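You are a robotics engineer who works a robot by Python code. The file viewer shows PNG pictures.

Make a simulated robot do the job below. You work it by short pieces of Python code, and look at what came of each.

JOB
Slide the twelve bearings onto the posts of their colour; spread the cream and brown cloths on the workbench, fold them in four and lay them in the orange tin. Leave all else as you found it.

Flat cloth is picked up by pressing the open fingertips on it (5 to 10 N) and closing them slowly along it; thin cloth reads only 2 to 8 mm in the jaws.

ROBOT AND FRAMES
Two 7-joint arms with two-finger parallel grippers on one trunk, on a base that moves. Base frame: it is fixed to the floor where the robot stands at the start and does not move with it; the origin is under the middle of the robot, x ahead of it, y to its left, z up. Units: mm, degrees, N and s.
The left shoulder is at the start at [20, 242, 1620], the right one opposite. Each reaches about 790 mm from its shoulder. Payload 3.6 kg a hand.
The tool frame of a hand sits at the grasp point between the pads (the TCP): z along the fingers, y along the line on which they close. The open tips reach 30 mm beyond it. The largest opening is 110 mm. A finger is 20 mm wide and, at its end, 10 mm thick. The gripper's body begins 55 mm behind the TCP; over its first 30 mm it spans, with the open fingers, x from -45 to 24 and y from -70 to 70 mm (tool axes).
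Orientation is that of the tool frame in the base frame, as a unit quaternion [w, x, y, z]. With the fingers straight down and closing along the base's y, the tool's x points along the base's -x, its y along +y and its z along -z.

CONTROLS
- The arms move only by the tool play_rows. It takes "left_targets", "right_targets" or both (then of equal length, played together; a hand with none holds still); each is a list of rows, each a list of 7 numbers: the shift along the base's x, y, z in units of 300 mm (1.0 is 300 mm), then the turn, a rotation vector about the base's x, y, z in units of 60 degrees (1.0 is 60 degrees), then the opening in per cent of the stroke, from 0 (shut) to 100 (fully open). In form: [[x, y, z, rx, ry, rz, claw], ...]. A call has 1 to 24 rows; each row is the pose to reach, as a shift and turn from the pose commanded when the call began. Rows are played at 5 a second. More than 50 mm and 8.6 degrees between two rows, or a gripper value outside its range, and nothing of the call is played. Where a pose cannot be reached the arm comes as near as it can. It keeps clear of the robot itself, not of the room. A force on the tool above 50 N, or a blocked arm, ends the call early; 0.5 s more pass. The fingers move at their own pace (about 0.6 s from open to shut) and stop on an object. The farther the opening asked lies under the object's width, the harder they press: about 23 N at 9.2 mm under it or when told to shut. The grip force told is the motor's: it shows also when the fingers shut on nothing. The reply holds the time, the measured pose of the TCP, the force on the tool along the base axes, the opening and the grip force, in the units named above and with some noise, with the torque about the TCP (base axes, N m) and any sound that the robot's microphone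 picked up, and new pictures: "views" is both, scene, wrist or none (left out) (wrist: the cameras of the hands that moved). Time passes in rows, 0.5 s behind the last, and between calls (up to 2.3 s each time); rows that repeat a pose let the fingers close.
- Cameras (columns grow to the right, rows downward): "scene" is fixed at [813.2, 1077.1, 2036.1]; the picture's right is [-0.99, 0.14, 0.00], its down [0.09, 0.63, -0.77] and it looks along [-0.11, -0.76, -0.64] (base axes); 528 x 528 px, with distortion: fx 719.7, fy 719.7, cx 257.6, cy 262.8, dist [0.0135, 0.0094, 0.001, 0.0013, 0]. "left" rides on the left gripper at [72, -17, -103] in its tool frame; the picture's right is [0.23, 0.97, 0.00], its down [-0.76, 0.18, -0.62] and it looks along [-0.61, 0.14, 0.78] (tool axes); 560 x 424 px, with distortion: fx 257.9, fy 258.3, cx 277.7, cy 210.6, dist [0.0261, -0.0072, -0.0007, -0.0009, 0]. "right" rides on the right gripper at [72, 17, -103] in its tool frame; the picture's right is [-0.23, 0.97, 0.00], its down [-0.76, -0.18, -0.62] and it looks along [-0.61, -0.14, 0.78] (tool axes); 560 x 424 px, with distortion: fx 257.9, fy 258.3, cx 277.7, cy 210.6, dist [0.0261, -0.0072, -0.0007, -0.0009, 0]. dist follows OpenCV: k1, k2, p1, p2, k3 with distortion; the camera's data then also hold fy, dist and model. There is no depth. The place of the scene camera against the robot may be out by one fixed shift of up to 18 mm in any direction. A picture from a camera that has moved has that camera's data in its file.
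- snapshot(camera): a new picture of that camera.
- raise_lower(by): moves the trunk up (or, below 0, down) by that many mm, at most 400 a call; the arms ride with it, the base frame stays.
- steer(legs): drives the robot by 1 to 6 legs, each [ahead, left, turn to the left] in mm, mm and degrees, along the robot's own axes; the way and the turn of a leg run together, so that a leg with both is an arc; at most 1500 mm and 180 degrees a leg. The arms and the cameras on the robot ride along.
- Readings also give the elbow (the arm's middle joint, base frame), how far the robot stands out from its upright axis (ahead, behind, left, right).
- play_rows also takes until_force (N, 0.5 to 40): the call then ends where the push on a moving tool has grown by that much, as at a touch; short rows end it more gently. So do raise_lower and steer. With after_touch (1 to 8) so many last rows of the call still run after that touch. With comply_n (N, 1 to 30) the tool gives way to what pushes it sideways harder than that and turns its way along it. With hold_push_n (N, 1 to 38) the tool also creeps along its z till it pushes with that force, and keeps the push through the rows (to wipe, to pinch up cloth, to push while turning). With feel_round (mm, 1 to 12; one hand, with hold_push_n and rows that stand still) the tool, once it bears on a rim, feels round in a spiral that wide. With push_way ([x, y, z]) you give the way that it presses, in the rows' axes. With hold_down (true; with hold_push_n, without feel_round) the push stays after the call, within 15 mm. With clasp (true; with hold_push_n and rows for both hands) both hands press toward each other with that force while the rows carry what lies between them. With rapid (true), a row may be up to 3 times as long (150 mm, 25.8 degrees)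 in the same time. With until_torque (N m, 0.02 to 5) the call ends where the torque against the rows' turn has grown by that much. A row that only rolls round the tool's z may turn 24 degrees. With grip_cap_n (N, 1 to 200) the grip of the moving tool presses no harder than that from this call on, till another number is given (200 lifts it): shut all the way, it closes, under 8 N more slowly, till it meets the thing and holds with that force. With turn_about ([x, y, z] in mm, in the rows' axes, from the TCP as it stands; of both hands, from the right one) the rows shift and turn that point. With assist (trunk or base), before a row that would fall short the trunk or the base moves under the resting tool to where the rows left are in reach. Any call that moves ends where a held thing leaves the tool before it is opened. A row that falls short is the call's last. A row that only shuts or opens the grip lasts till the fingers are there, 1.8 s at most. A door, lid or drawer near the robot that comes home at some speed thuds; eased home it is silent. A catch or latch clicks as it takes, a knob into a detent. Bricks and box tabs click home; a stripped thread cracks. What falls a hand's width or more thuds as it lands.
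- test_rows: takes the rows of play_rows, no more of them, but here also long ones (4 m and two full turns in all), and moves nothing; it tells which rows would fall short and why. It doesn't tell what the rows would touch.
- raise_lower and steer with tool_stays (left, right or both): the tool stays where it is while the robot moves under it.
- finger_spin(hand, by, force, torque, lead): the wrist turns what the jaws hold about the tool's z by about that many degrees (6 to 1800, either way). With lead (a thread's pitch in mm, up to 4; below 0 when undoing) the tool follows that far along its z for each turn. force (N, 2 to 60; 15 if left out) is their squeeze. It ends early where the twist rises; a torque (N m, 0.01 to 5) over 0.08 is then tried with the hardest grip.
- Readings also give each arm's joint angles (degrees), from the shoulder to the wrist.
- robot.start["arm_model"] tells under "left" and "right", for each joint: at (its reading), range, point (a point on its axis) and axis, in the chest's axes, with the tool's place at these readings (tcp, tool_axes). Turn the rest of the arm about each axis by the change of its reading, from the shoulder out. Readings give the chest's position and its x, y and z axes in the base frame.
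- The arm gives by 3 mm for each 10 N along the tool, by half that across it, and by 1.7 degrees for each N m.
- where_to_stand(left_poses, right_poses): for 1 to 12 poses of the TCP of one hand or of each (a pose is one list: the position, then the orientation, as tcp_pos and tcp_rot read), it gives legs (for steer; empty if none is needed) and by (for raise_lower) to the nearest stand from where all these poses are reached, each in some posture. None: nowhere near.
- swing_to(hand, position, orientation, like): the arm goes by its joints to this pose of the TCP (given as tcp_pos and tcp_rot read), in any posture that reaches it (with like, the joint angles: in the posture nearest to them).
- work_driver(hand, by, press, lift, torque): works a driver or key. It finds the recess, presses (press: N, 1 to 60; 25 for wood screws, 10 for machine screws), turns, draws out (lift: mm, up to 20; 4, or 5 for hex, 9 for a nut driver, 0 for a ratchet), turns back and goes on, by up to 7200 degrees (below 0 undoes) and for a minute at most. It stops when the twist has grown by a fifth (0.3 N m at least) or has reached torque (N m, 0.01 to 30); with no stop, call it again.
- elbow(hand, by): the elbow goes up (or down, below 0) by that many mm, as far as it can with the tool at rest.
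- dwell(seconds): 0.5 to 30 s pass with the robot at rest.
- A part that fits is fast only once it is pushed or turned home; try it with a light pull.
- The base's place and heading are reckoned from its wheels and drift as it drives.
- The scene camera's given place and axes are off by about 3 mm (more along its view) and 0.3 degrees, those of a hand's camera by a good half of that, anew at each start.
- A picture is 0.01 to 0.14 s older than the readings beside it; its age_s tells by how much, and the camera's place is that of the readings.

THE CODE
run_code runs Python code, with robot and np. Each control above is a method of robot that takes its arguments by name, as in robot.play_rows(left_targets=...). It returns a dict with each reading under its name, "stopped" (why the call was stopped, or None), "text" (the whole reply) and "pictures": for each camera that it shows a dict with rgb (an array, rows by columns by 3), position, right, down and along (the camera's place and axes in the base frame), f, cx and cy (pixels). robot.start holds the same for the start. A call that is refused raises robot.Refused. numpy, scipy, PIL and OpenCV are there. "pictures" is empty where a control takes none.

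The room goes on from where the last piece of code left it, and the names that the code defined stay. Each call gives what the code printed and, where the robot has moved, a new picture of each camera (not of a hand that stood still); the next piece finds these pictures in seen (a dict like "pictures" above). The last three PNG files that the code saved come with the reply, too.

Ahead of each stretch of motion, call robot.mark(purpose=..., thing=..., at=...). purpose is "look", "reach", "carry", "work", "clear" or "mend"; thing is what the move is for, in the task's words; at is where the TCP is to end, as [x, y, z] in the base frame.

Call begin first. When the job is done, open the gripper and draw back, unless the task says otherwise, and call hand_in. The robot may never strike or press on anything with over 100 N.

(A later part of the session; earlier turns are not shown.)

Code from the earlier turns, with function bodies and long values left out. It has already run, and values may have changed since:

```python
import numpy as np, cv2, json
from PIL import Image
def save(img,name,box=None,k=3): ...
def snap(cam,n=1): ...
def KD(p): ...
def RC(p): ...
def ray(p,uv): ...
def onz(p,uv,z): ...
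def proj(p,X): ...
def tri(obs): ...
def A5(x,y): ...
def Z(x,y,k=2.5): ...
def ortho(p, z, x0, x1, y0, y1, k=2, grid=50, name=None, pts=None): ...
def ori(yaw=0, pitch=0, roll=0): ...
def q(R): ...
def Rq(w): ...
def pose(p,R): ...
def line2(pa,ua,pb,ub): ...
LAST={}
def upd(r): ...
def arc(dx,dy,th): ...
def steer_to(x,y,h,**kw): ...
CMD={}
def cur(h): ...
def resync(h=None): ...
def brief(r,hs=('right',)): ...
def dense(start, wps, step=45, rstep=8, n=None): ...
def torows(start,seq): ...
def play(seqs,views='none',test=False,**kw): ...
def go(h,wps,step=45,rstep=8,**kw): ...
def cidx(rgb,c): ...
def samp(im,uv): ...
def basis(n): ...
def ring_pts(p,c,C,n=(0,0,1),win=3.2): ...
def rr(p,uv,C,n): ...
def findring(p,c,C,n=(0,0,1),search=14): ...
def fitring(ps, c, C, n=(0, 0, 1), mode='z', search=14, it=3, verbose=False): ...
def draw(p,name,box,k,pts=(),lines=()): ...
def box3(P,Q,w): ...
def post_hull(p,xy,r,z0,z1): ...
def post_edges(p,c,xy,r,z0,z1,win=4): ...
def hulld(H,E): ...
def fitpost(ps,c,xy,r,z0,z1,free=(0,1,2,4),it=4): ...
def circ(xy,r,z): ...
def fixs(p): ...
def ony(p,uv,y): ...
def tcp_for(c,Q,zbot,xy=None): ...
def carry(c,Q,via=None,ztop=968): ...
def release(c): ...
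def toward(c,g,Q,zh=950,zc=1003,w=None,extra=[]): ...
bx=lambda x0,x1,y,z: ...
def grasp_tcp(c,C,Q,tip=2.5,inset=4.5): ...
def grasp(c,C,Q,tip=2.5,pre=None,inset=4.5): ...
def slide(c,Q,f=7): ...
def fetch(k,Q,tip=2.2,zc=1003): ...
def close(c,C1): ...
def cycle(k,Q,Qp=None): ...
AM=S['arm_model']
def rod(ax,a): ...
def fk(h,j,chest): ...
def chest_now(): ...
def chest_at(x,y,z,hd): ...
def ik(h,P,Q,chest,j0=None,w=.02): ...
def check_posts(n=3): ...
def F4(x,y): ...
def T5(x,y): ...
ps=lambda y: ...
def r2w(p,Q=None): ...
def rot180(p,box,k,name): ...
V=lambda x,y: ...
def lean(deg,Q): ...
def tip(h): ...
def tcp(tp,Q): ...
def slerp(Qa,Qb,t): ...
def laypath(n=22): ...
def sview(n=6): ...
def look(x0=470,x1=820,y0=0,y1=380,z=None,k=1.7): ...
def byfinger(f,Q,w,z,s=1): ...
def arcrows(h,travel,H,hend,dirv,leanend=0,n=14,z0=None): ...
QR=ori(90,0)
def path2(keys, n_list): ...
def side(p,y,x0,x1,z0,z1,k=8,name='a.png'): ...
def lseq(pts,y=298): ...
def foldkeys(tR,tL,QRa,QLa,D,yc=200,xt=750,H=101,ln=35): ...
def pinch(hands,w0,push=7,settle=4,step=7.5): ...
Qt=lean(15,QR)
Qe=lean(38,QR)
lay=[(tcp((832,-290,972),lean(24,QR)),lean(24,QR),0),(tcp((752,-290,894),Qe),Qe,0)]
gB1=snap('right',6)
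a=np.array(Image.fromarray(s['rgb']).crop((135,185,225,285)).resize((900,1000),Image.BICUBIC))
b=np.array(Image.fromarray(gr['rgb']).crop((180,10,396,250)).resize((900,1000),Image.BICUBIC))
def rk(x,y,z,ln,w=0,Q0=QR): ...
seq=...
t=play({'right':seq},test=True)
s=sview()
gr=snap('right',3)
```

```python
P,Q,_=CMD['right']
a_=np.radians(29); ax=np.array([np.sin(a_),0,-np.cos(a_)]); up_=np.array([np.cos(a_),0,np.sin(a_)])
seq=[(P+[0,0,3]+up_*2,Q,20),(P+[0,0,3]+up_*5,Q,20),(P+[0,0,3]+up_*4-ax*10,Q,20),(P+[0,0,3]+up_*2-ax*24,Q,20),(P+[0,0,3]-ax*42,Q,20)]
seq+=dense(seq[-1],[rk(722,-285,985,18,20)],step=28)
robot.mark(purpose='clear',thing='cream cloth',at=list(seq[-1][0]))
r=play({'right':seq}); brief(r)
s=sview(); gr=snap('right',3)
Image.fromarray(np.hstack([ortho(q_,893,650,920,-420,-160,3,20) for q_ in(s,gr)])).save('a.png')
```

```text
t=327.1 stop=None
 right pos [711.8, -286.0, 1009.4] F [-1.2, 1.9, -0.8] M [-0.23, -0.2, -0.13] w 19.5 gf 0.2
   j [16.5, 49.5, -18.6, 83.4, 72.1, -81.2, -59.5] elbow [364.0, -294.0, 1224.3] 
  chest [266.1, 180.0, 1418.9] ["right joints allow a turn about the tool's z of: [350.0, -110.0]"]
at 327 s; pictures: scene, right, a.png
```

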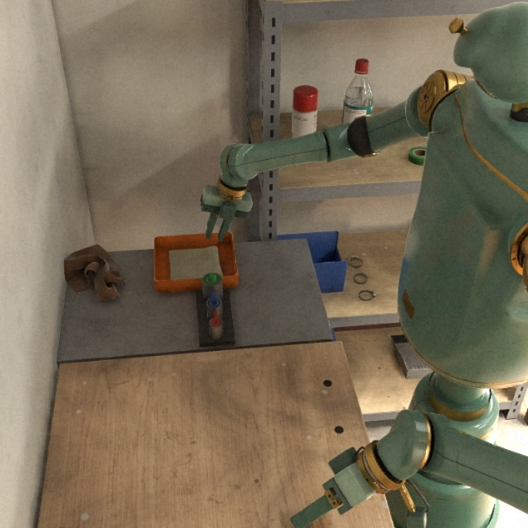

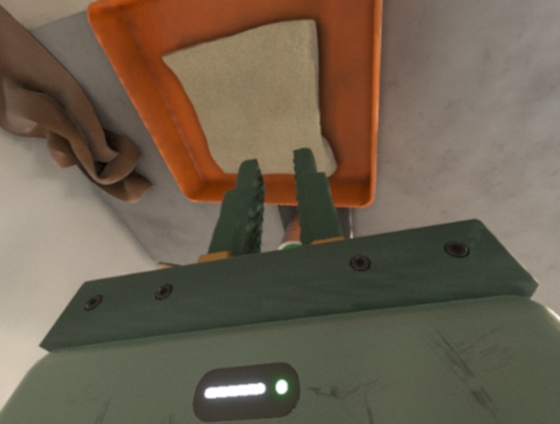

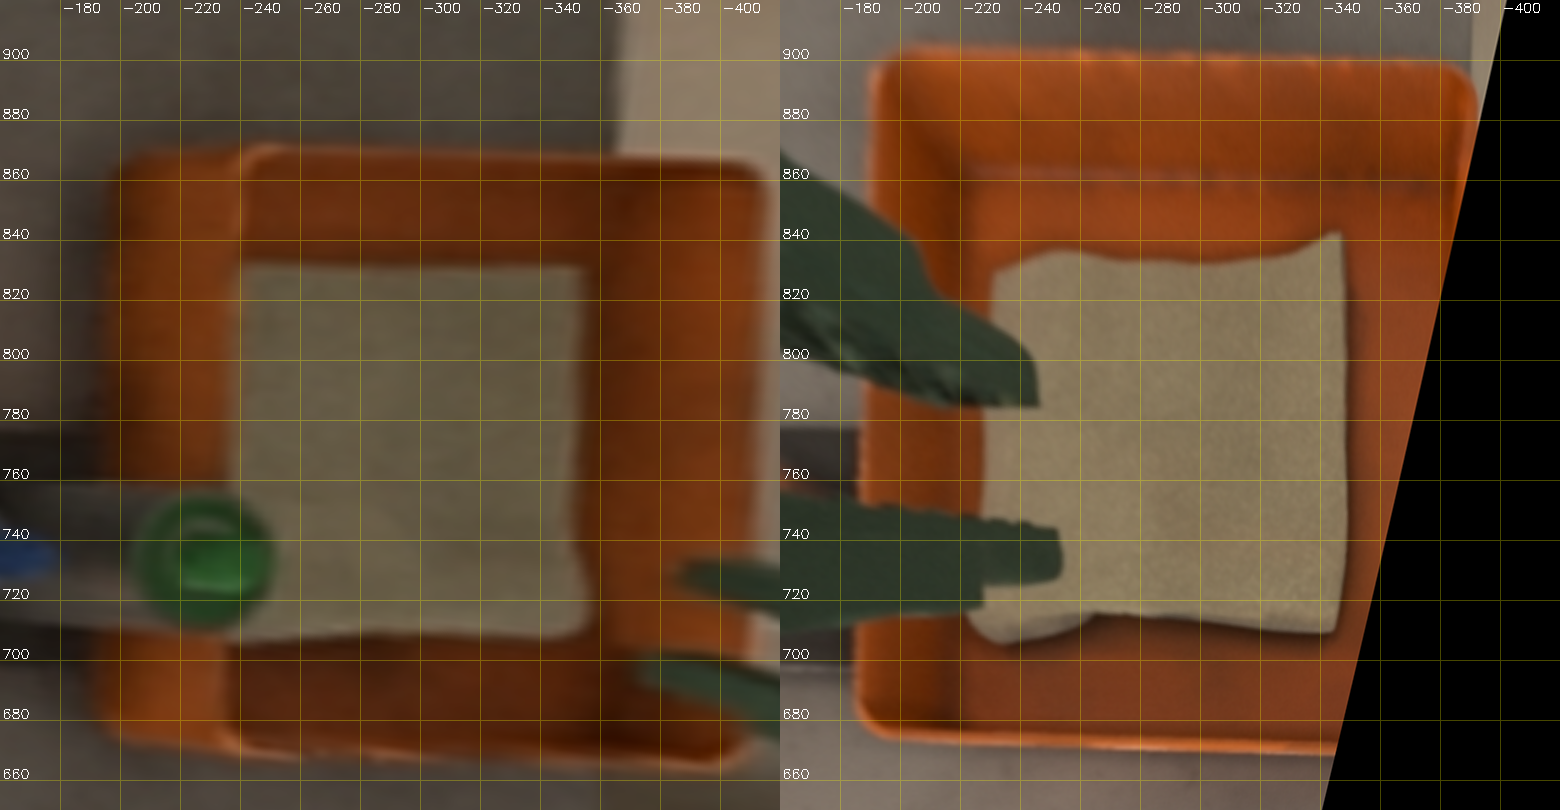

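```python
gB2=snap('right',8); sB=sview(12)
a=np.array(Image.fromarray(gB1['rgb']).crop((50,0,250,200)).resize((900,900),Image.BICUBIC))
b=np.array(Image.fromarray(gB2['rgb']).crop((0,20,200,220)).resize((900,900),Image.BICUBIC))
c=np.array(Image.fromarray(sB['rgb']).crop((56,234,131,309)).resize((900,900),Image.BICUBIC))
g=lambda im:(255*(im/255.)**.6).astype(np.uint8)
Image.fromarray(np.hstack([g(a),g(b)])).save('a.png'); Image.fromarray(g(c)).save('b.png')
Image.fromarray(np.hstack([g(ortho(q_,895,900,1160,-420,-150,2.4,20)) for q_ in(sB,gB1,gB2)])).save('c.png')
```

```text
at 327 s; pictures: a.png, b.png, c.png
```

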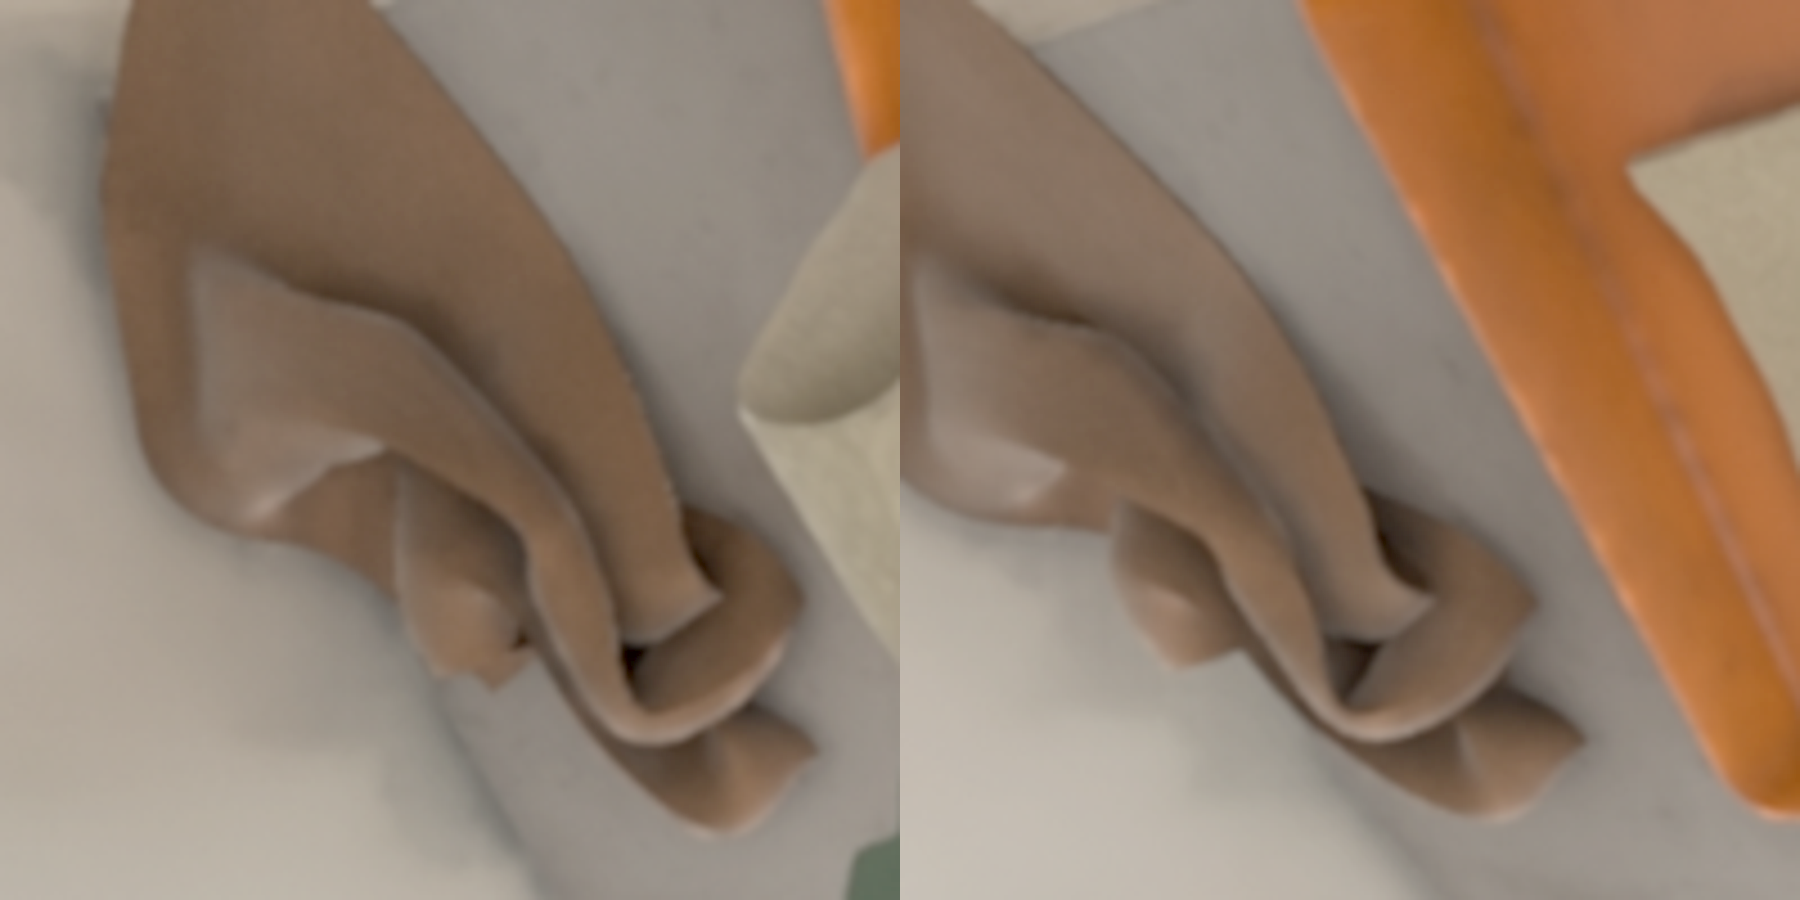

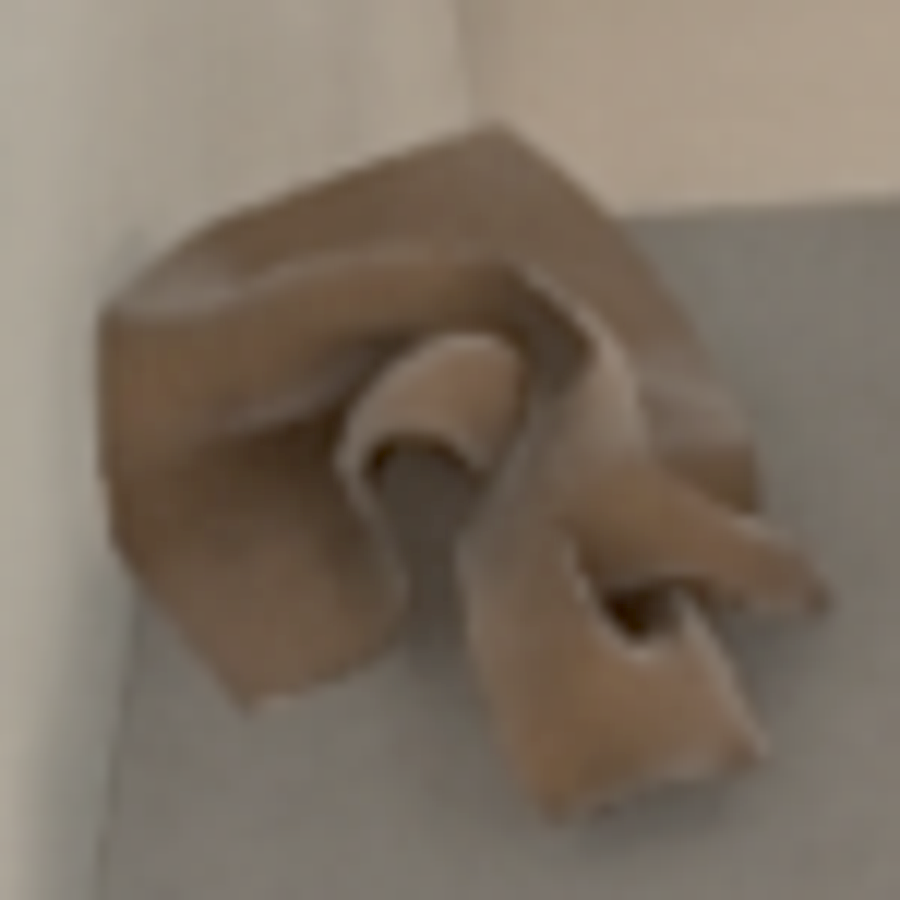

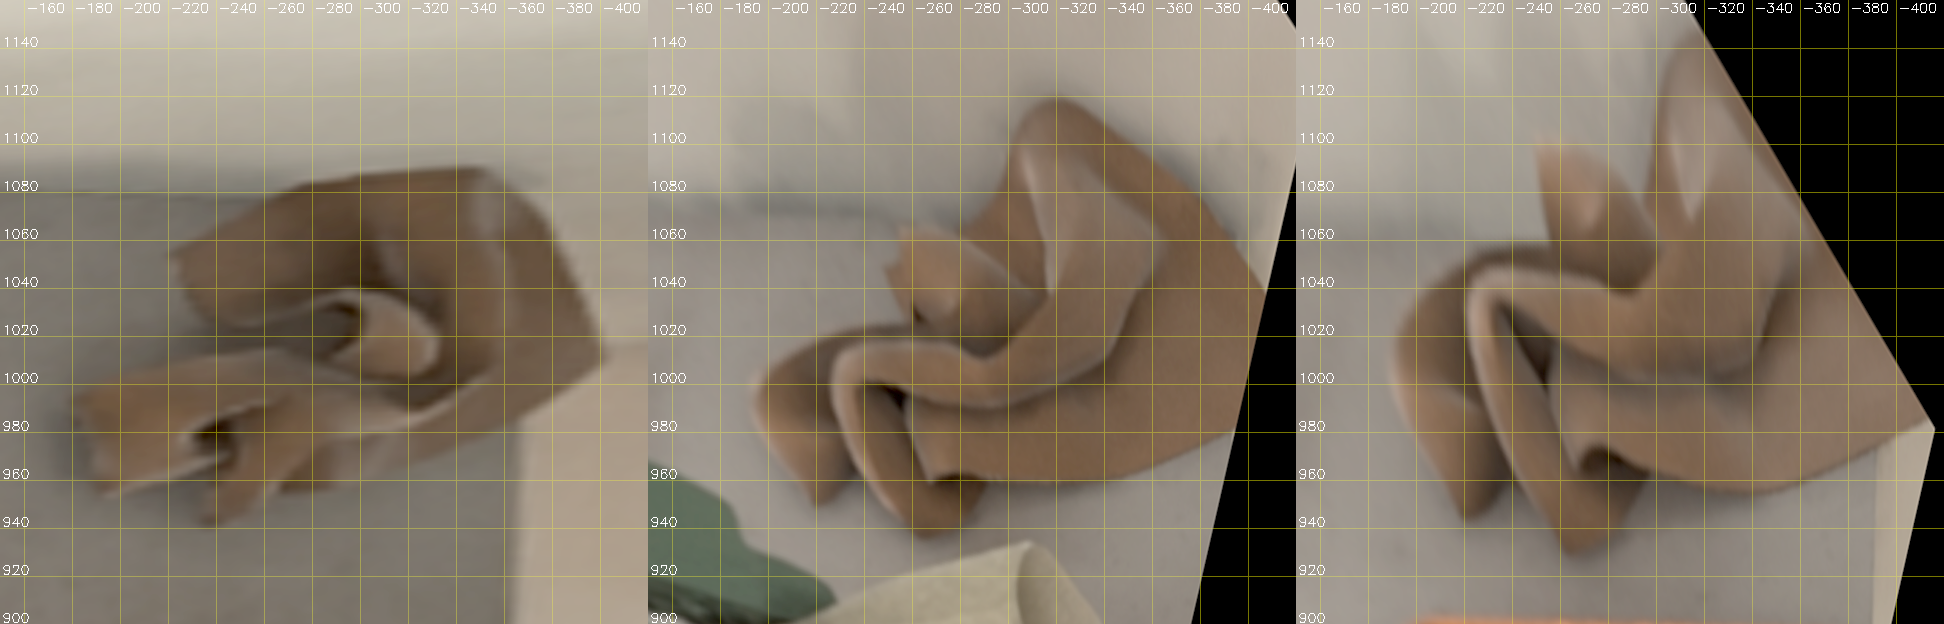

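```python
fa=lambda u,v:np.array([50+u/4.5-.5,v/4.5-.5]); fb=lambda u,v:np.array([(u-900)/4.5-.5,20+v/4.5-.5]); fc=lambda u,v:np.array([56+u/12-.5,234+v/12-.5])
F={'T1':[(gB1,fa(817,755)),(gB2,fb(1588,742)),(sB,fc(763,752))],
'T2':[(gB1,fa(803,600)),(gB2,fb(1537,603)),(sB,fc(828,598))],
'T3':[(gB1,fa(722,597)),(gB2,fb(1432,601))],
'T4':[(gB1,fa(493,689)),(sB,fc(245,708))],
'loop':[(gB1,fa(650,742)),(gB2,fb(1370,742))],
'lobe1':[(gB1,fa(720,832)),(gB2,fb(1490,820))],
'arch':[(gB1,fa(440,672)),(gB2,fb(1182,665))],
'dip':[(gB1,fa(385,447)),(gB2,fb(1070,466))],
'kink':[(gB1,fa(530,548)),(gB2,fb(1215,545))],
'edge in':[(gB1,fa(680,510)),(gB2,fb(1366,488))]}
for k_,o in F.items():
    X,e=tri(o); print(k_,X.round(0),e,'scene px',((proj(sB,X)-[56,234]+.5)*12).round(0))
print(onz(sB,fc(497,122),882),onz(sB,fc(497,122),865))
print(gB1['position'],gB2['position'])
for nm in ['r0','r1','r2','r3','rg2','rg4','g3']:
    o=globals().get(nm); print(nm,type(o),(o.get('position') if isinstance(o,dict) else None))
```

```text
T1 [ 957. -211.  883.] [array([0.7, 0.3]), array([ 1.4, -0.2]), array([-0.9, -0.6])] scene px [753. 744.]
T2 [ 944. -257.  881.] [array([0.5, 0.8]), array([ 1.5, -0.7]), array([-0.7, -0.6])] scene px [820. 591.]
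T3 [ 953. -270.  904.] [array([0.1, 0.3]), array([-0.1, -0.3])] scene px [765. 466.]
T4 [1060. -242.  880.] [array([ 2., -0.]), array([-0.9, -0.7])] scene px [235. 700.]
loop [ 974. -244.  928.] [array([0.2, 0.7]), array([-0.3, -0.6])] scene px [639. 469.]
lobe1 [ 982. -203.  910.] [array([0.2, 0.7]), array([-0.2, -0.7])] scene px [608. 681.]
arch [1030. -268.  925.] [array([0.3, 0.6]), array([-0.3, -0.6])] scene px [359. 429.]
dip [1007. -321.  926.] [array([0.6, 1.1]), array([-0.7, -1.1])] scene px [484. 248.]
kink [ 985. -296.  923.] [array([-0.3, -0.9]), array([0.5, 0.9])] scene px [592. 330.]
edge in [ 957. -295.  900.] [array([-0.9, -3.3]), array([1.3, 3.1])] scene px [748. 407.]
[1013.11 -419.91  882.  ] [1016.12 -442.06  865.  ]
[ 778.9 -362.3 1153.5] [ 662.6 -358.  1101.9]
r0 <class 'dict'> [ 231.3 -264.2 1196.8]
r1 <class 'dict'> [ 554.4  -46.1 1196.3]
r2 <class 'dict'> [ 553.3  -47.8 1062. ]
r3 <class 'dict'> [ 695.9 -196.6 1120.3]
rg2 <class 'dict'> [ 506.  -251.9 1053. ]
rg4 <class 'dict'> [ 766.1  -75.2 1066. ]
g3 <class 'numpy.ndarray'> None
at 327 s; pictures: none, as the robot has not moved
```

```python
np.set_printoptions(precision=0,suppress=True)
for cz in (1300,1250,1200):
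  for yaw in (-10,10,24):
    for pit in (28,34,40):
        Q=ori(yaw,pit); j,e,pts=ik('right',tcp((972,-212,885),Q),Q,chest_at(266,180,cz,-.5),[50,20,-20,45,60,-70,0])
        cam=tcp((972,-212,885),Q)+Q.apply([72,17,-103])
        print(cz,yaw,pit,'err %.1f'%e,j,'elbow',pts[3],'cam',cam)
np.set_printoptions(precision=2)
print(AM['right']['range'])
for yaw,pit in ((10,34),(0,30)):
    Q=ori(yaw,pit); print(robot.where_to_stand(right_poses=[[*tcp((972,-212,885),Q),*np.roll(Q.as_quat(),1)]])['text'])
```

```text
1300 -10 28 err 32.6 [ 63.  14. -26.  11.  43. -48.  14.] elbow [ 569. -126. 1187.] cam [ 851. -173.  969.]
1300 -10 34 err 21.2 [ 62.  14. -29.  11.  43. -41.  12.] elbow [ 566. -126. 1180.] cam [ 843. -172.  955.]
1300 -10 40 err 11.3 [ 61.  14. -30.  11.  42. -34.  10.] elbow [ 563. -125. 1173.] cam [ 836. -171.  941.]
1300 10 28 err 39.1 [ 63.  16. -25.  11.  57. -50. -16.] elbow [ 565. -140. 1187.] cam [ 845. -217.  969.]
1300 10 34 err 29.4 [ 62.  17. -22.  11.  59. -45. -22.] elbow [ 562. -144. 1181.] cam [ 837. -219.  955.]
1300 10 40 err 21.5 [ 60.  17. -19.  11.  62. -40. -30.] elbow [ 557. -147. 1174.] cam [ 831. -220.  941.]
1300 24 28 err 49.0 [ 63.  17. -16.  11.  57. -54. -34.] elbow [ 563. -149. 1189.] cam [ 850. -248.  969.]
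1300 24 34 err 41.9 [ 62.  18. -16.  11.  64. -50. -40.] elbow [ 559. -154. 1183.] cam [ 843. -251.  955.]
1300 24 40 err 36.4 [ 60.  19. -13.  11.  69. -47. -48.] elbow [ 555. -158. 1176.] cam [ 837. -254.  941.]
1250 -10 28 err 18.7 [ 68.  14. -28.  11.  46. -55.  16.] elbow [ 577. -128. 1161.] cam [ 851. -173.  969.]
1250 -10 34 err 6.0 [ 67.  14. -29.  11.  45. -49.  14.] elbow [ 575. -128. 1155.] cam [ 843. -172.  955.]
1250 -10 40 err 0.0 [ 58.  18. -25.  27.  40. -50.  20.] elbow [ 553. -147. 1114.] cam [ 836. -171.  941.]
1250 10 28 err 25.4 [ 68.  17. -21.  11.  54. -58. -13.] elbow [ 573. -143. 1161.] cam [ 845. -217.  969.]
1250 10 34 err 14.7 [ 66.  17. -20.  11.  57. -53. -19.] elbow [ 570. -147. 1155.] cam [ 837. -219.  955.]
1250 10 40 err 5.3 [ 65.  18. -18.  11.  61. -48. -26.] elbow [ 566. -151. 1148.] cam [ 831. -220.  941.]
1250 24 28 err 35.8 [ 68.  18. -20.  11.  62. -61. -30.] elbow [ 570. -152. 1162.] cam [ 850. -248.  969.]
1250 24 34 err 27.6 [ 66.  19. -17.  11.  65. -58. -36.] elbow [ 567. -158. 1156.] cam [ 843. -251.  955.]
1250 24 40 err 21.0 [ 65.  20. -13.  11.  68. -54. -43.] elbow [ 562. -163. 1149.] cam [ 837. -254.  941.]
1200 -10 28 err 8.7 [ 73.  14. -28.  11.  48. -63.  18.] elbow [ 583. -129. 1137.] cam [ 851. -173.  969.]
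1200 -10 34 err 0.0 [ 65.  18. -25.  27.  45. -65.  23.] elbow [ 566. -148. 1095.] cam [ 843. -172.  955.]
1200 -10 40 err 0.0 [ 56.  20. -21.  41.  40. -64.  27.] elbow [ 545. -161. 1058.] cam [ 836. -171.  941.]
1200 10 28 err 15.5 [ 73.  17. -21.  11.  56. -65. -10.] elbow [ 579. -146. 1137.] cam [ 845. -217.  969.]
1200 10 34 err 3.7 [ 71.  18. -21.  11.  58. -60. -15.] elbow [ 576. -150. 1131.] cam [ 837. -219.  955.]
1200 10 40 err 0.0 [ 61.  22. -19.  30.  60. -62. -10.] elbow [ 552. -171. 1082.] cam [ 831. -220.  941.]
1200 24 28 err 26.0 [ 72.  18. -17.  11.  60. -68. -26.] elbow [ 576. -155. 1137.] cam [ 850. -248.  969.]
1200 24 34 err 17.0 [ 71.  19. -15.  11.  63. -65. -32.] elbow [ 573. -161. 1131.] cam [ 843. -251.  955.]
1200 24 40 err 9.3 [ 70.  20. -13.  11.  68. -62. -38.] elbow [ 569. -167. 1124.] cam [ 837. -254.  941.]
[[-66.0, 170.0], [-23.0, 147.0], [-147.0, 147.0], [2.0, 144.0], [-164.0, 164.0], [-164.0, 164.0], [-172.0, 172.0]]
legs: []
by: -500.0
legs: []
by: -500.0
at 327 s; pictures: scene
```

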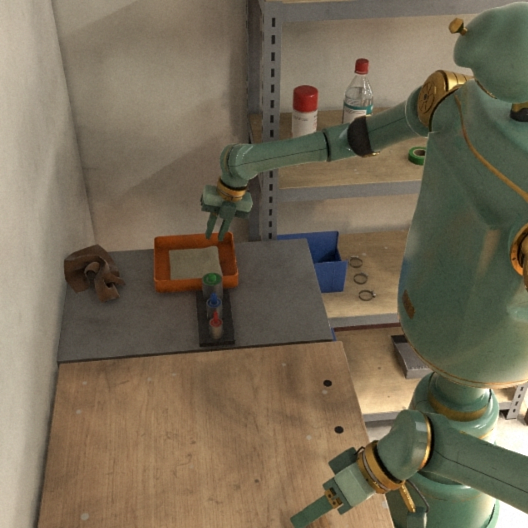

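```python
print([ (k,robot.start[k]) for k in robot.start if 'stands' in k or 'heading' in k])
ims=[]
for nm in ['sc0','sc1','s1']:
    o=globals().get(nm)
    if isinstance(o,dict) and 'rgb' in o and o['rgb'].shape[0]==528: ims.append(np.array(Image.fromarray(o['rgb']).resize((792,792),Image.BICUBIC)))
Image.fromarray(np.hstack(ims)).save('a.png')
np.set_printoptions(precision=0,suppress=True)
for (bx_,by_,hd) in ((266,180,25),(266,180,35),(210,33,36),(250,120,30)):
  for cz in (1420,1320):
    for yaw,pit in ((0,30),(20,30)):
        Q=ori(yaw,pit); j,e,pts=ik('right',tcp((972,-212,885),Q),Q,chest_at(bx_,by_,cz,hd),[50,40,-20,45,60,-70,0])
        print(bx_,by_,hd,cz,yaw,pit,'err %.1f'%e,j,'elbow',pts[3])
np.set_printoptions(precision=2)
```

```text
[('robot x, y, heading', [-0.5, 0.3, -0.2]), ('stands out', [360.0, 270.0, 300.0, 350.0])]
266 180 25 1420 0 30 err 11.3 [ 39.  37. -12.  11.  67. -35. -17.] elbow [ 628. -122. 1243.]
266 180 25 1420 20 30 err 25.6 [ 38.  39.  -3.  11.  77. -43. -47.] elbow [ 624. -136. 1246.]
266 180 25 1320 0 30 err 0.0 [ 22.  49.  -8.  52.  64. -60.  18.] elbow [ 580. -196. 1139.]
266 180 25 1320 20 30 err 0.0 [ 28.  48.  -4.  40.  79. -63. -18.] elbow [ 595. -188. 1148.]
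266 180 35 1420 0 30 err 0.0 [ 16.  47.  -2.  28.  73. -39.  -8.] elbow [ 623. -142. 1224.]
266 180 35 1420 20 30 err 10.7 [ 25.  47.   9.  11.  86. -46. -51.] elbow [ 648. -129. 1243.]
266 180 35 1320 0 30 err 0.0 [ -2.  49.  22.  62.  63. -64.  18.] elbow [ 577. -192. 1122.]
266 180 35 1320 20 30 err 0.0 [  1.  52.  21.  52.  81. -65. -15.] elbow [ 591. -194. 1136.]
210 33 36 1420 0 30 err 2.6 [ 40.  36. -19.  11.  58. -33.   5.] elbow [ 623. -183. 1241.]
210 33 36 1420 20 30 err 11.7 [ 38.  38.  -7.  11.  72. -39. -32.] elbow [ 622. -200. 1243.]
210 33 36 1320 0 30 err 0.0 [ 21.  46.  -5.  57.  53. -65.  37.] elbow [ 583. -271. 1127.]
210 33 36 1320 20 30 err 0.0 [ 21.  49.  -6.  51.  71. -60.   5.] elbow [ 588. -281. 1140.]
250 120 30 1420 0 30 err 0.0 [ 34.  39. -14.  20.  62. -37.  -1.] elbow [ 622. -163. 1229.]
250 120 30 1420 20 30 err 11.3 [ 37.  39.  -3.  11.  76. -42. -42.] elbow [ 632. -165. 1243.]
250 120 30 1320 0 30 err 0.0 [ 16.  49.  -3.  60.  59. -63.  29.] elbow [ 579. -238. 1129.]
250 120 30 1320 20 30 err 0.0 [ 19.  50.  -3.  52.  76. -62.  -5.] elbow [ 587. -241. 1140.]
at 327 s; pictures: none, as the robot has not moved
```

View /workdir/runs/start0/a.png

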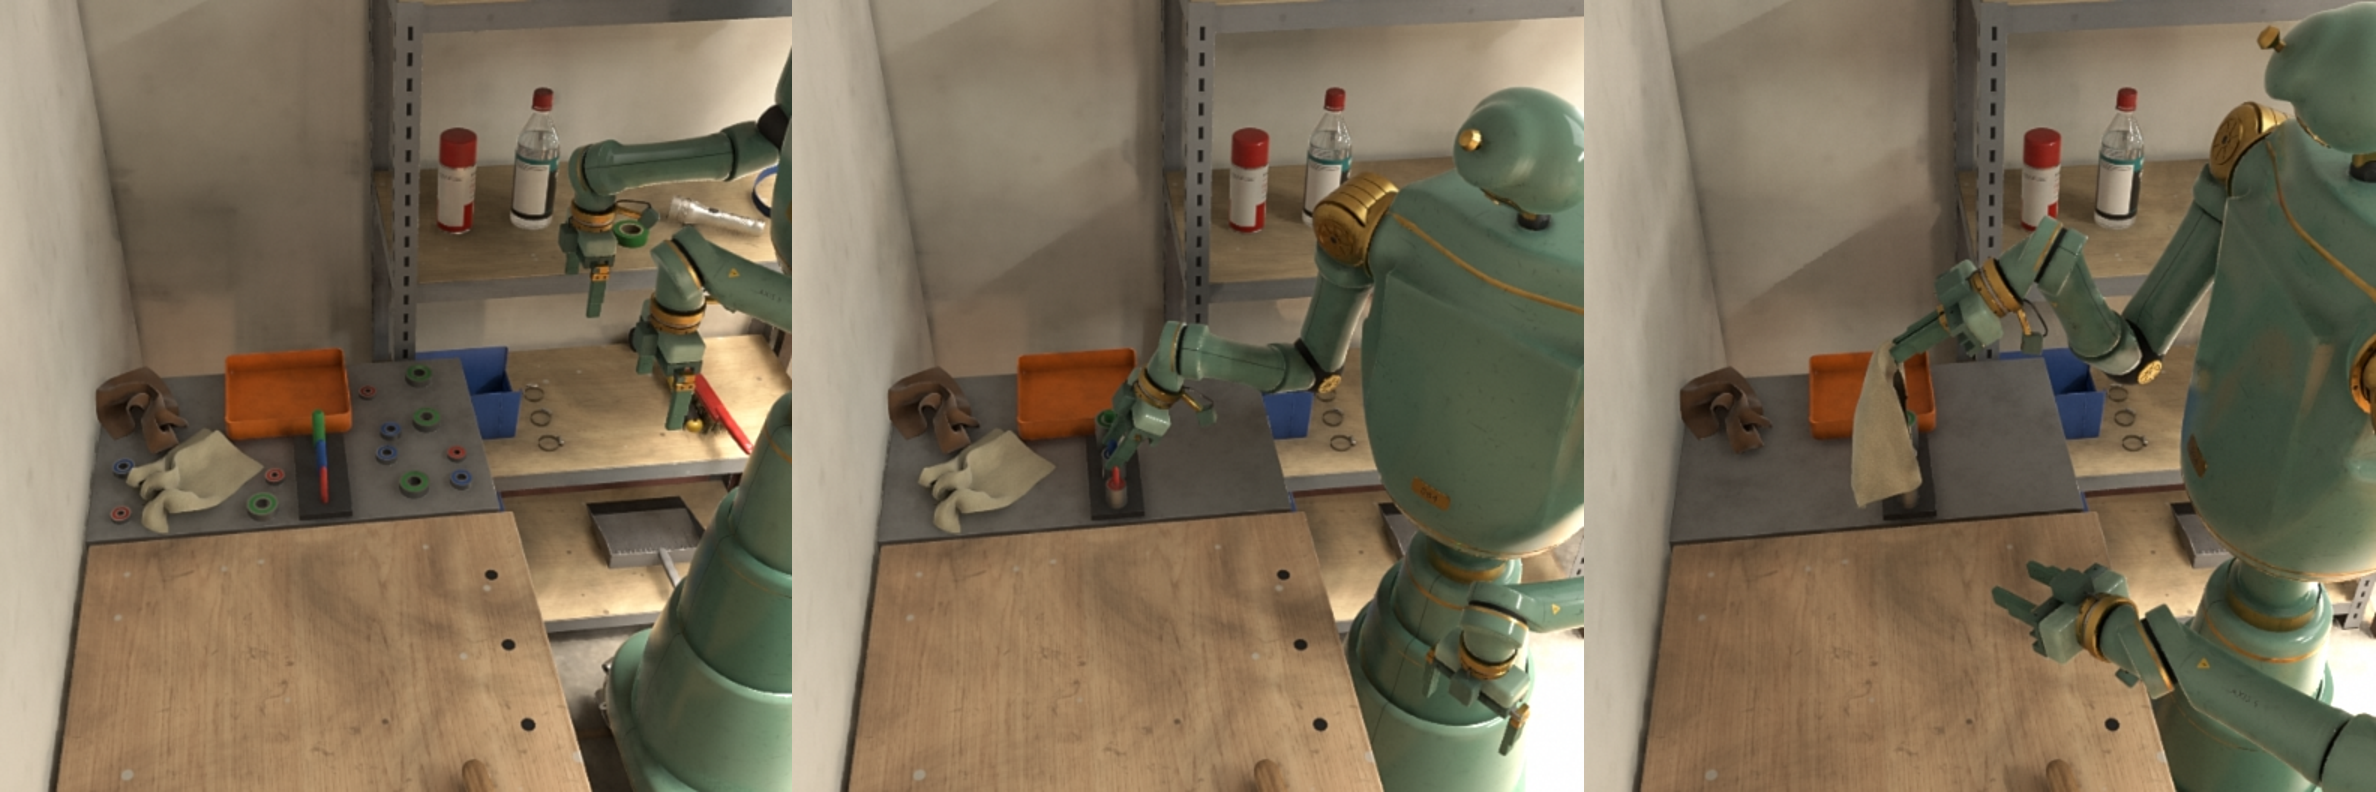

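```python
seq=dense(CMD['right'],[((715,-270,1080),ori(70,14),20),((720,-262,1140),ori(35,24),20)],rstep=8.4)
t=play({'right':seq},test=True)
if 'every row' in t['text']:
    robot.mark(purpose='reach',thing='brown cloth',at=[962,-212,912])
    r=play({'right':seq}); brief(r)
    r=steer_to(208.5,31.5,36); brief(r,('right','left')); print(LAST['robot x, y, heading'])
    if not r['stopped']:
        r=upd(robot.raise_lower(by=-115)); brief(r,('right','left'))
    resync(); print(CMD)
```

```text
TEST 9 every row is in reach
t=329.4 stop=None
 right pos [719.7, -262.5, 1136.6] F [-0.5, 1.2, -0.5] M [-0.1, -0.1, -0.09] w 19.5 gf 0.0
   j [22.4, 58.3, -13.6, 92.4, 99.2, -94.4, 2.7] elbow [369.0, -325.0, 1270.9] 
  chest [265.7, 179.8, 1418.5] ["right joints allow a turn about the tool's z of: [170.0, -170.0]"]
t=331.6 stop=None
 right pos [837.5, -42.5, 1136.1] F [-1.1, 0.4, -1.0] M [0.01, -0.16, -0.1] w 19.5 gf 0.0
   j [22.3, 58.3, -13.6, 92.5, 99.3, -94.4, 2.6] elbow [593.9, -304.1, 1271.2]
 left pos [297.6, 543.8, 1098.3] F [0.0, 0.4, 0.4] M [-0.06, 0.02, -0.01] w 49.9 gf 0.1
   j [23.8, 81.5, -61.4, 130.6, 23.5, -57.7, 41.2] elbow [-66.2, 514.9, 1358.1] 
  chest [209.8, 39.8, 1418.5] 
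[204.1, 30.1, 36.2]
t=333.5 stop=None
 right pos [836.3, -44.4, 1022.3] F [-0.9, 0.8, -0.8] M [-0.05, -0.12, -0.1] w 19.5 gf 0.0
   j [28.5, 70.7, -28.7, 96.5, 103.3, -79.0, 0.8] elbow [611.1, -326.1, 1207.1]
 left pos [297.7, 542.7, 984.9] F [-0.1, 0.6, 0.9] M [-0.11, 0.06, -0.03] w 49.9 gf 0.0
   j [8.0, 82.4, -44.3, 133.3, 22.0, -58.2, 41.1] elbow [-66.0, 517.0, 1242.1] 
  chest [221.6, 48.1, 1303.3] 
{'left': [array([297.7, 542.7, 984.9]), Rotation.from_matrix(array([[-0.82,  0.12,  0.56],
                            [ 0.42,  0.81,  0.42],
                            [-0.4 ,  0.58, -0.71]])), 50.0], 'right': [array([ 836.3,  -44.4, 1022.3]), Rotation.from_matrix(array([[-0.29, -0.95,  0.13],
                            [-0.87,  0.32,  0.39],
                            [-0.41, -0.  , -0.91]])), 20.0]}
at 334 s; pictures: scene, right, left
```

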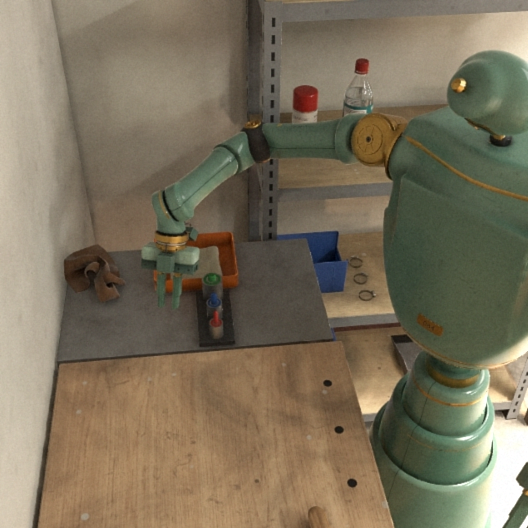

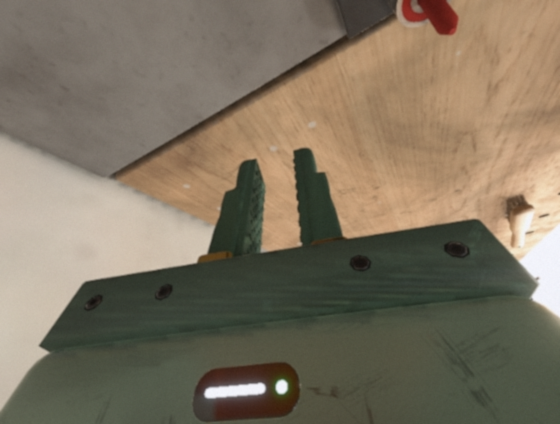

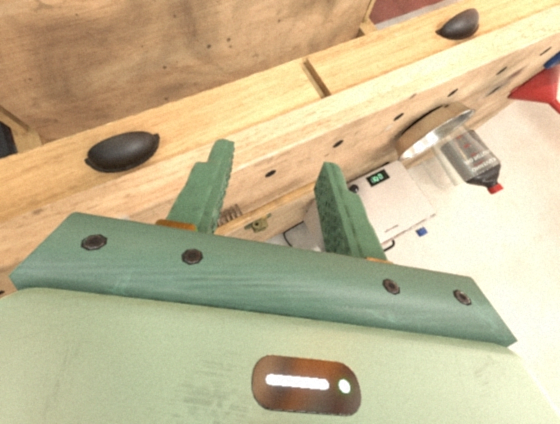

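```python
Qh=ori(18,28)
seq=dense(CMD['right'],[((925,-75,1005),ori(48,26),12),(tcp((948,-205,950),Qh),Qh,12)],step=32,rstep=8.4)
seq=[(p,q,20) for p,q,w in seq]
np.set_printoptions(precision=0); j0=None
for p,q,w in seq: j0,e,pts=ik('right',p,q,chest_now(),j0); print(pts[3],end=' ')
np.set_printoptions(precision=2)
t=play({'right':seq},test=True)
if 'every row' in t['text']:
    robot.mark(purpose='reach',thing='brown cloth',at=[962,-212,912])
    r=play({'right':seq}); brief(r)
gB3=snap('right',6); s=fixs(snap('scene',6))
g=lambda im:(255*(im/255.)**.6).astype(np.uint8)
Image.fromarray(np.hstack([g(ortho(q_,884,900,1100,-340,-140,4,20)) for q_ in(s,gB3)])).save('a.png')
Image.fromarray(g(gB3['rgb'])).crop((60,0,400,260)).resize((1360,1040),Image.BICUBIC).rotate(180).save('b.png')
```

```text
[ 614. -317. 1200.] [ 618. -306. 1192.] [ 625. -292. 1185.] [ 617. -308. 1192.] [ 610. -321. 1199.] [ 604. -333. 1208.] [ 599. -342. 1216.] [ 595. -349. 1223.] TEST 8 every row is in reach
t=335.7 stop=stopped in row 8 (right hand): the arm was blocked (forearm on something outside); the commanded pose is now the measured one
 right pos [933.8, -183.0, 979.7] F [-0.8, 0.7, -0.3] M [-0.07, -0.13, -0.08] w 19.5 gf 0.1
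   j [20.2, 73.8, -26.4, 78.1, 87.5, -59.3, 26.0] elbow [599.0, -342.0, 1213.9] 
  chest [222.5, 48.4, 1303.3] ["right joints allow a turn about the tool's z of: [140.0, -200.0]", 'the right forearm leant on something, up to 15 N', 'stops so far: 1', 'stopped in row 8 (right hand): the arm was blocked (forearm on something outside); the commanded pose is now the measured one']
at 336 s; pictures: scene, right, a.png, b.png
```

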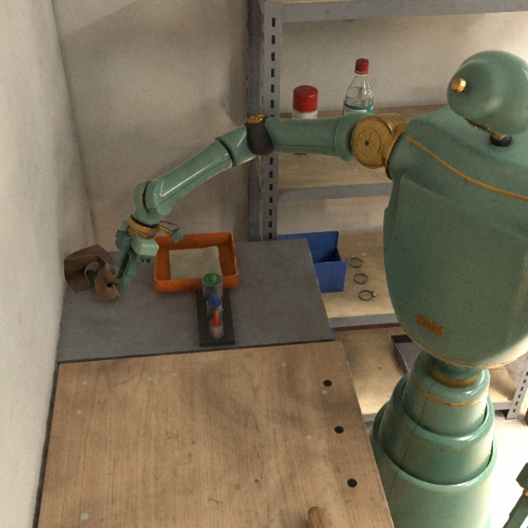

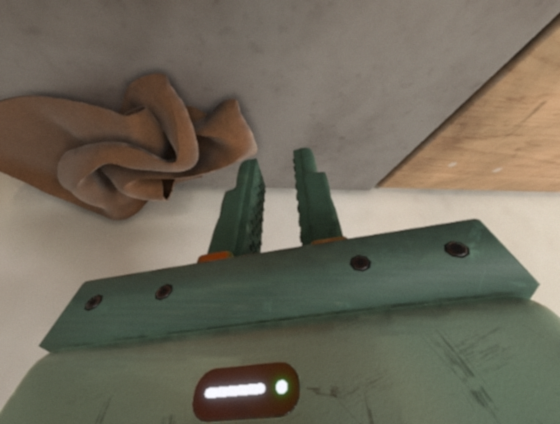

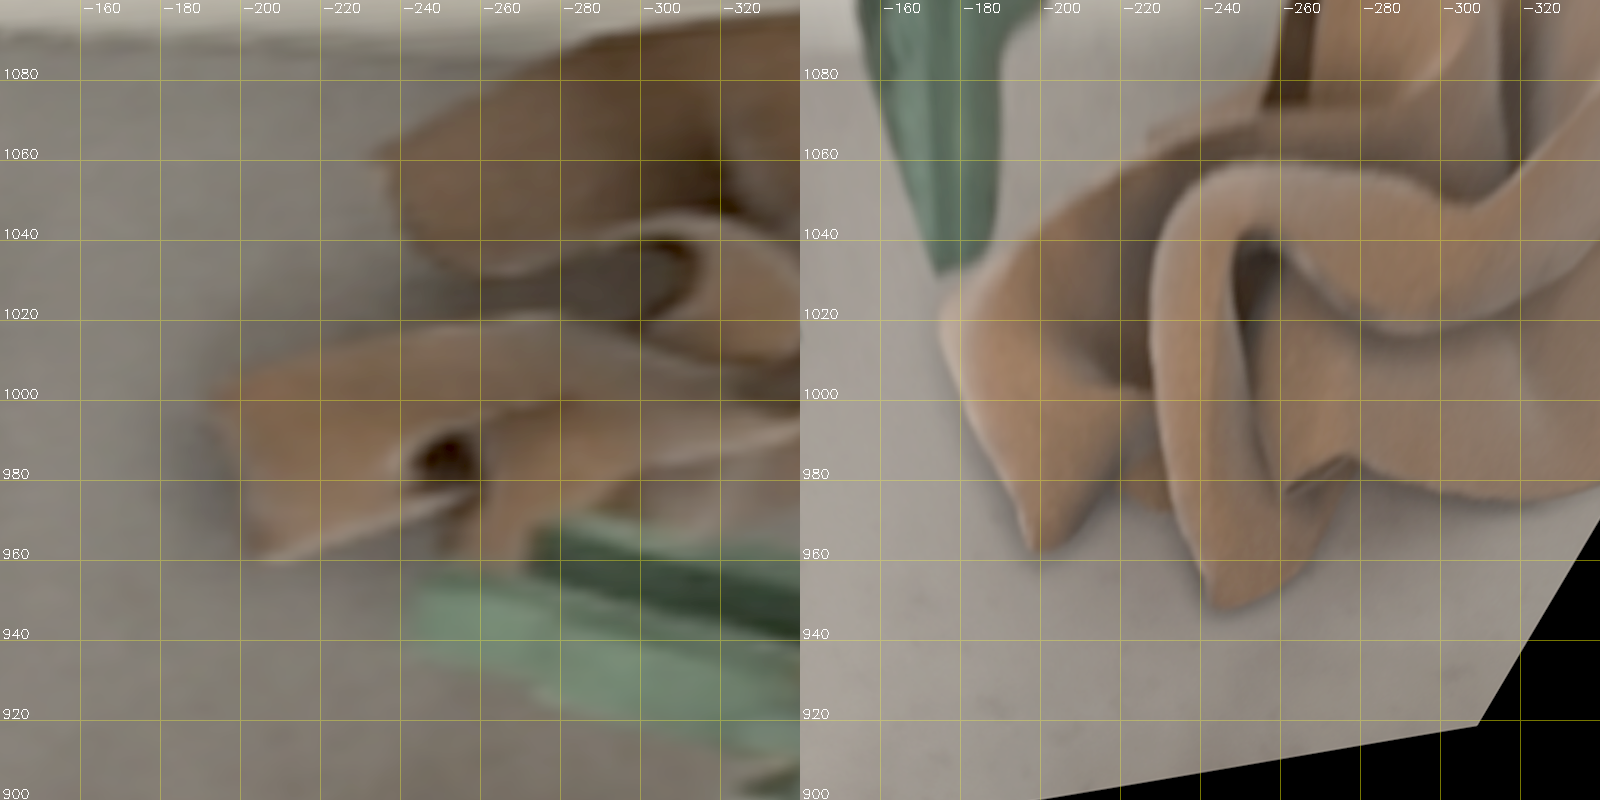

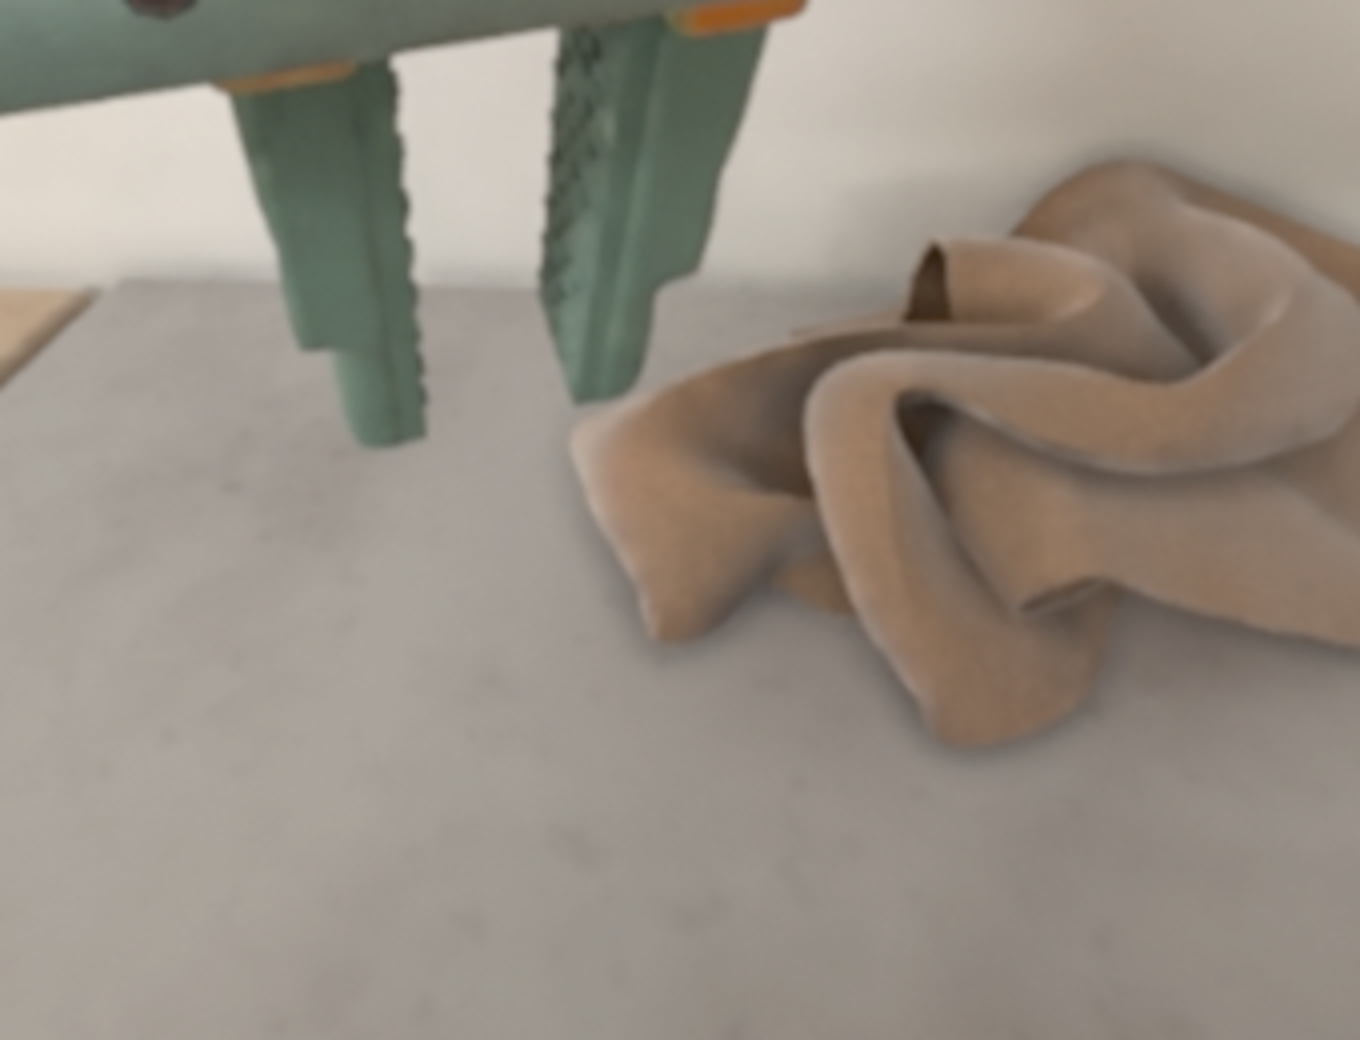

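```python
robot.mark(purpose='mend',thing='brown cloth',at=list(cur('right')[0]))
r=upd(robot.elbow(hand='right',by=-120)); brief(r); resync('right'); CMD['right'][2]=20
gB3=snap('right',10); sB3=fixs(snap('scene',12))
from PIL import ImageFilter
g=lambda im:(255*(im/255.)**.6).astype(np.uint8)
im=Image.fromarray(g(gB3['rgb'])).crop((40,55,280,235)).resize((1440,1080),Image.LANCZOS).rotate(180).filter(ImageFilter.UnsharpMask(8,150,0)); im.save('a.png')
Image.fromarray(g(sB3['rgb'])).crop((56,234,131,309)).resize((900,900),Image.LANCZOS).filter(ImageFilter.UnsharpMask(14,150,0)).save('b.png')
```

```text
t=336.5 stop=stopped (right hand): the arm was blocked; the commanded pose is now the measured one
 right pos [933.9, -182.2, 980.9] F [-0.6, 0.6, -0.3] M [-0.06, -0.09, -0.06] w 19.5 gf 0.1
   j [19.4, 73.1, -24.4, 78.1, 87.1, -60.5, 25.9] elbow [598.1, -340.9, 1211.2] 
  chest [222.4, 48.4, 1303.5] ['right hand out of reach, approached as far as the arm can: row 1', 'the right forearm leant on something, up to 23 N', 'stops so far: 2', 'stopped (right hand): the arm was blocked; the commanded pose is now the measured one']
at 336 s; pictures: scene, a.png, b.png
```

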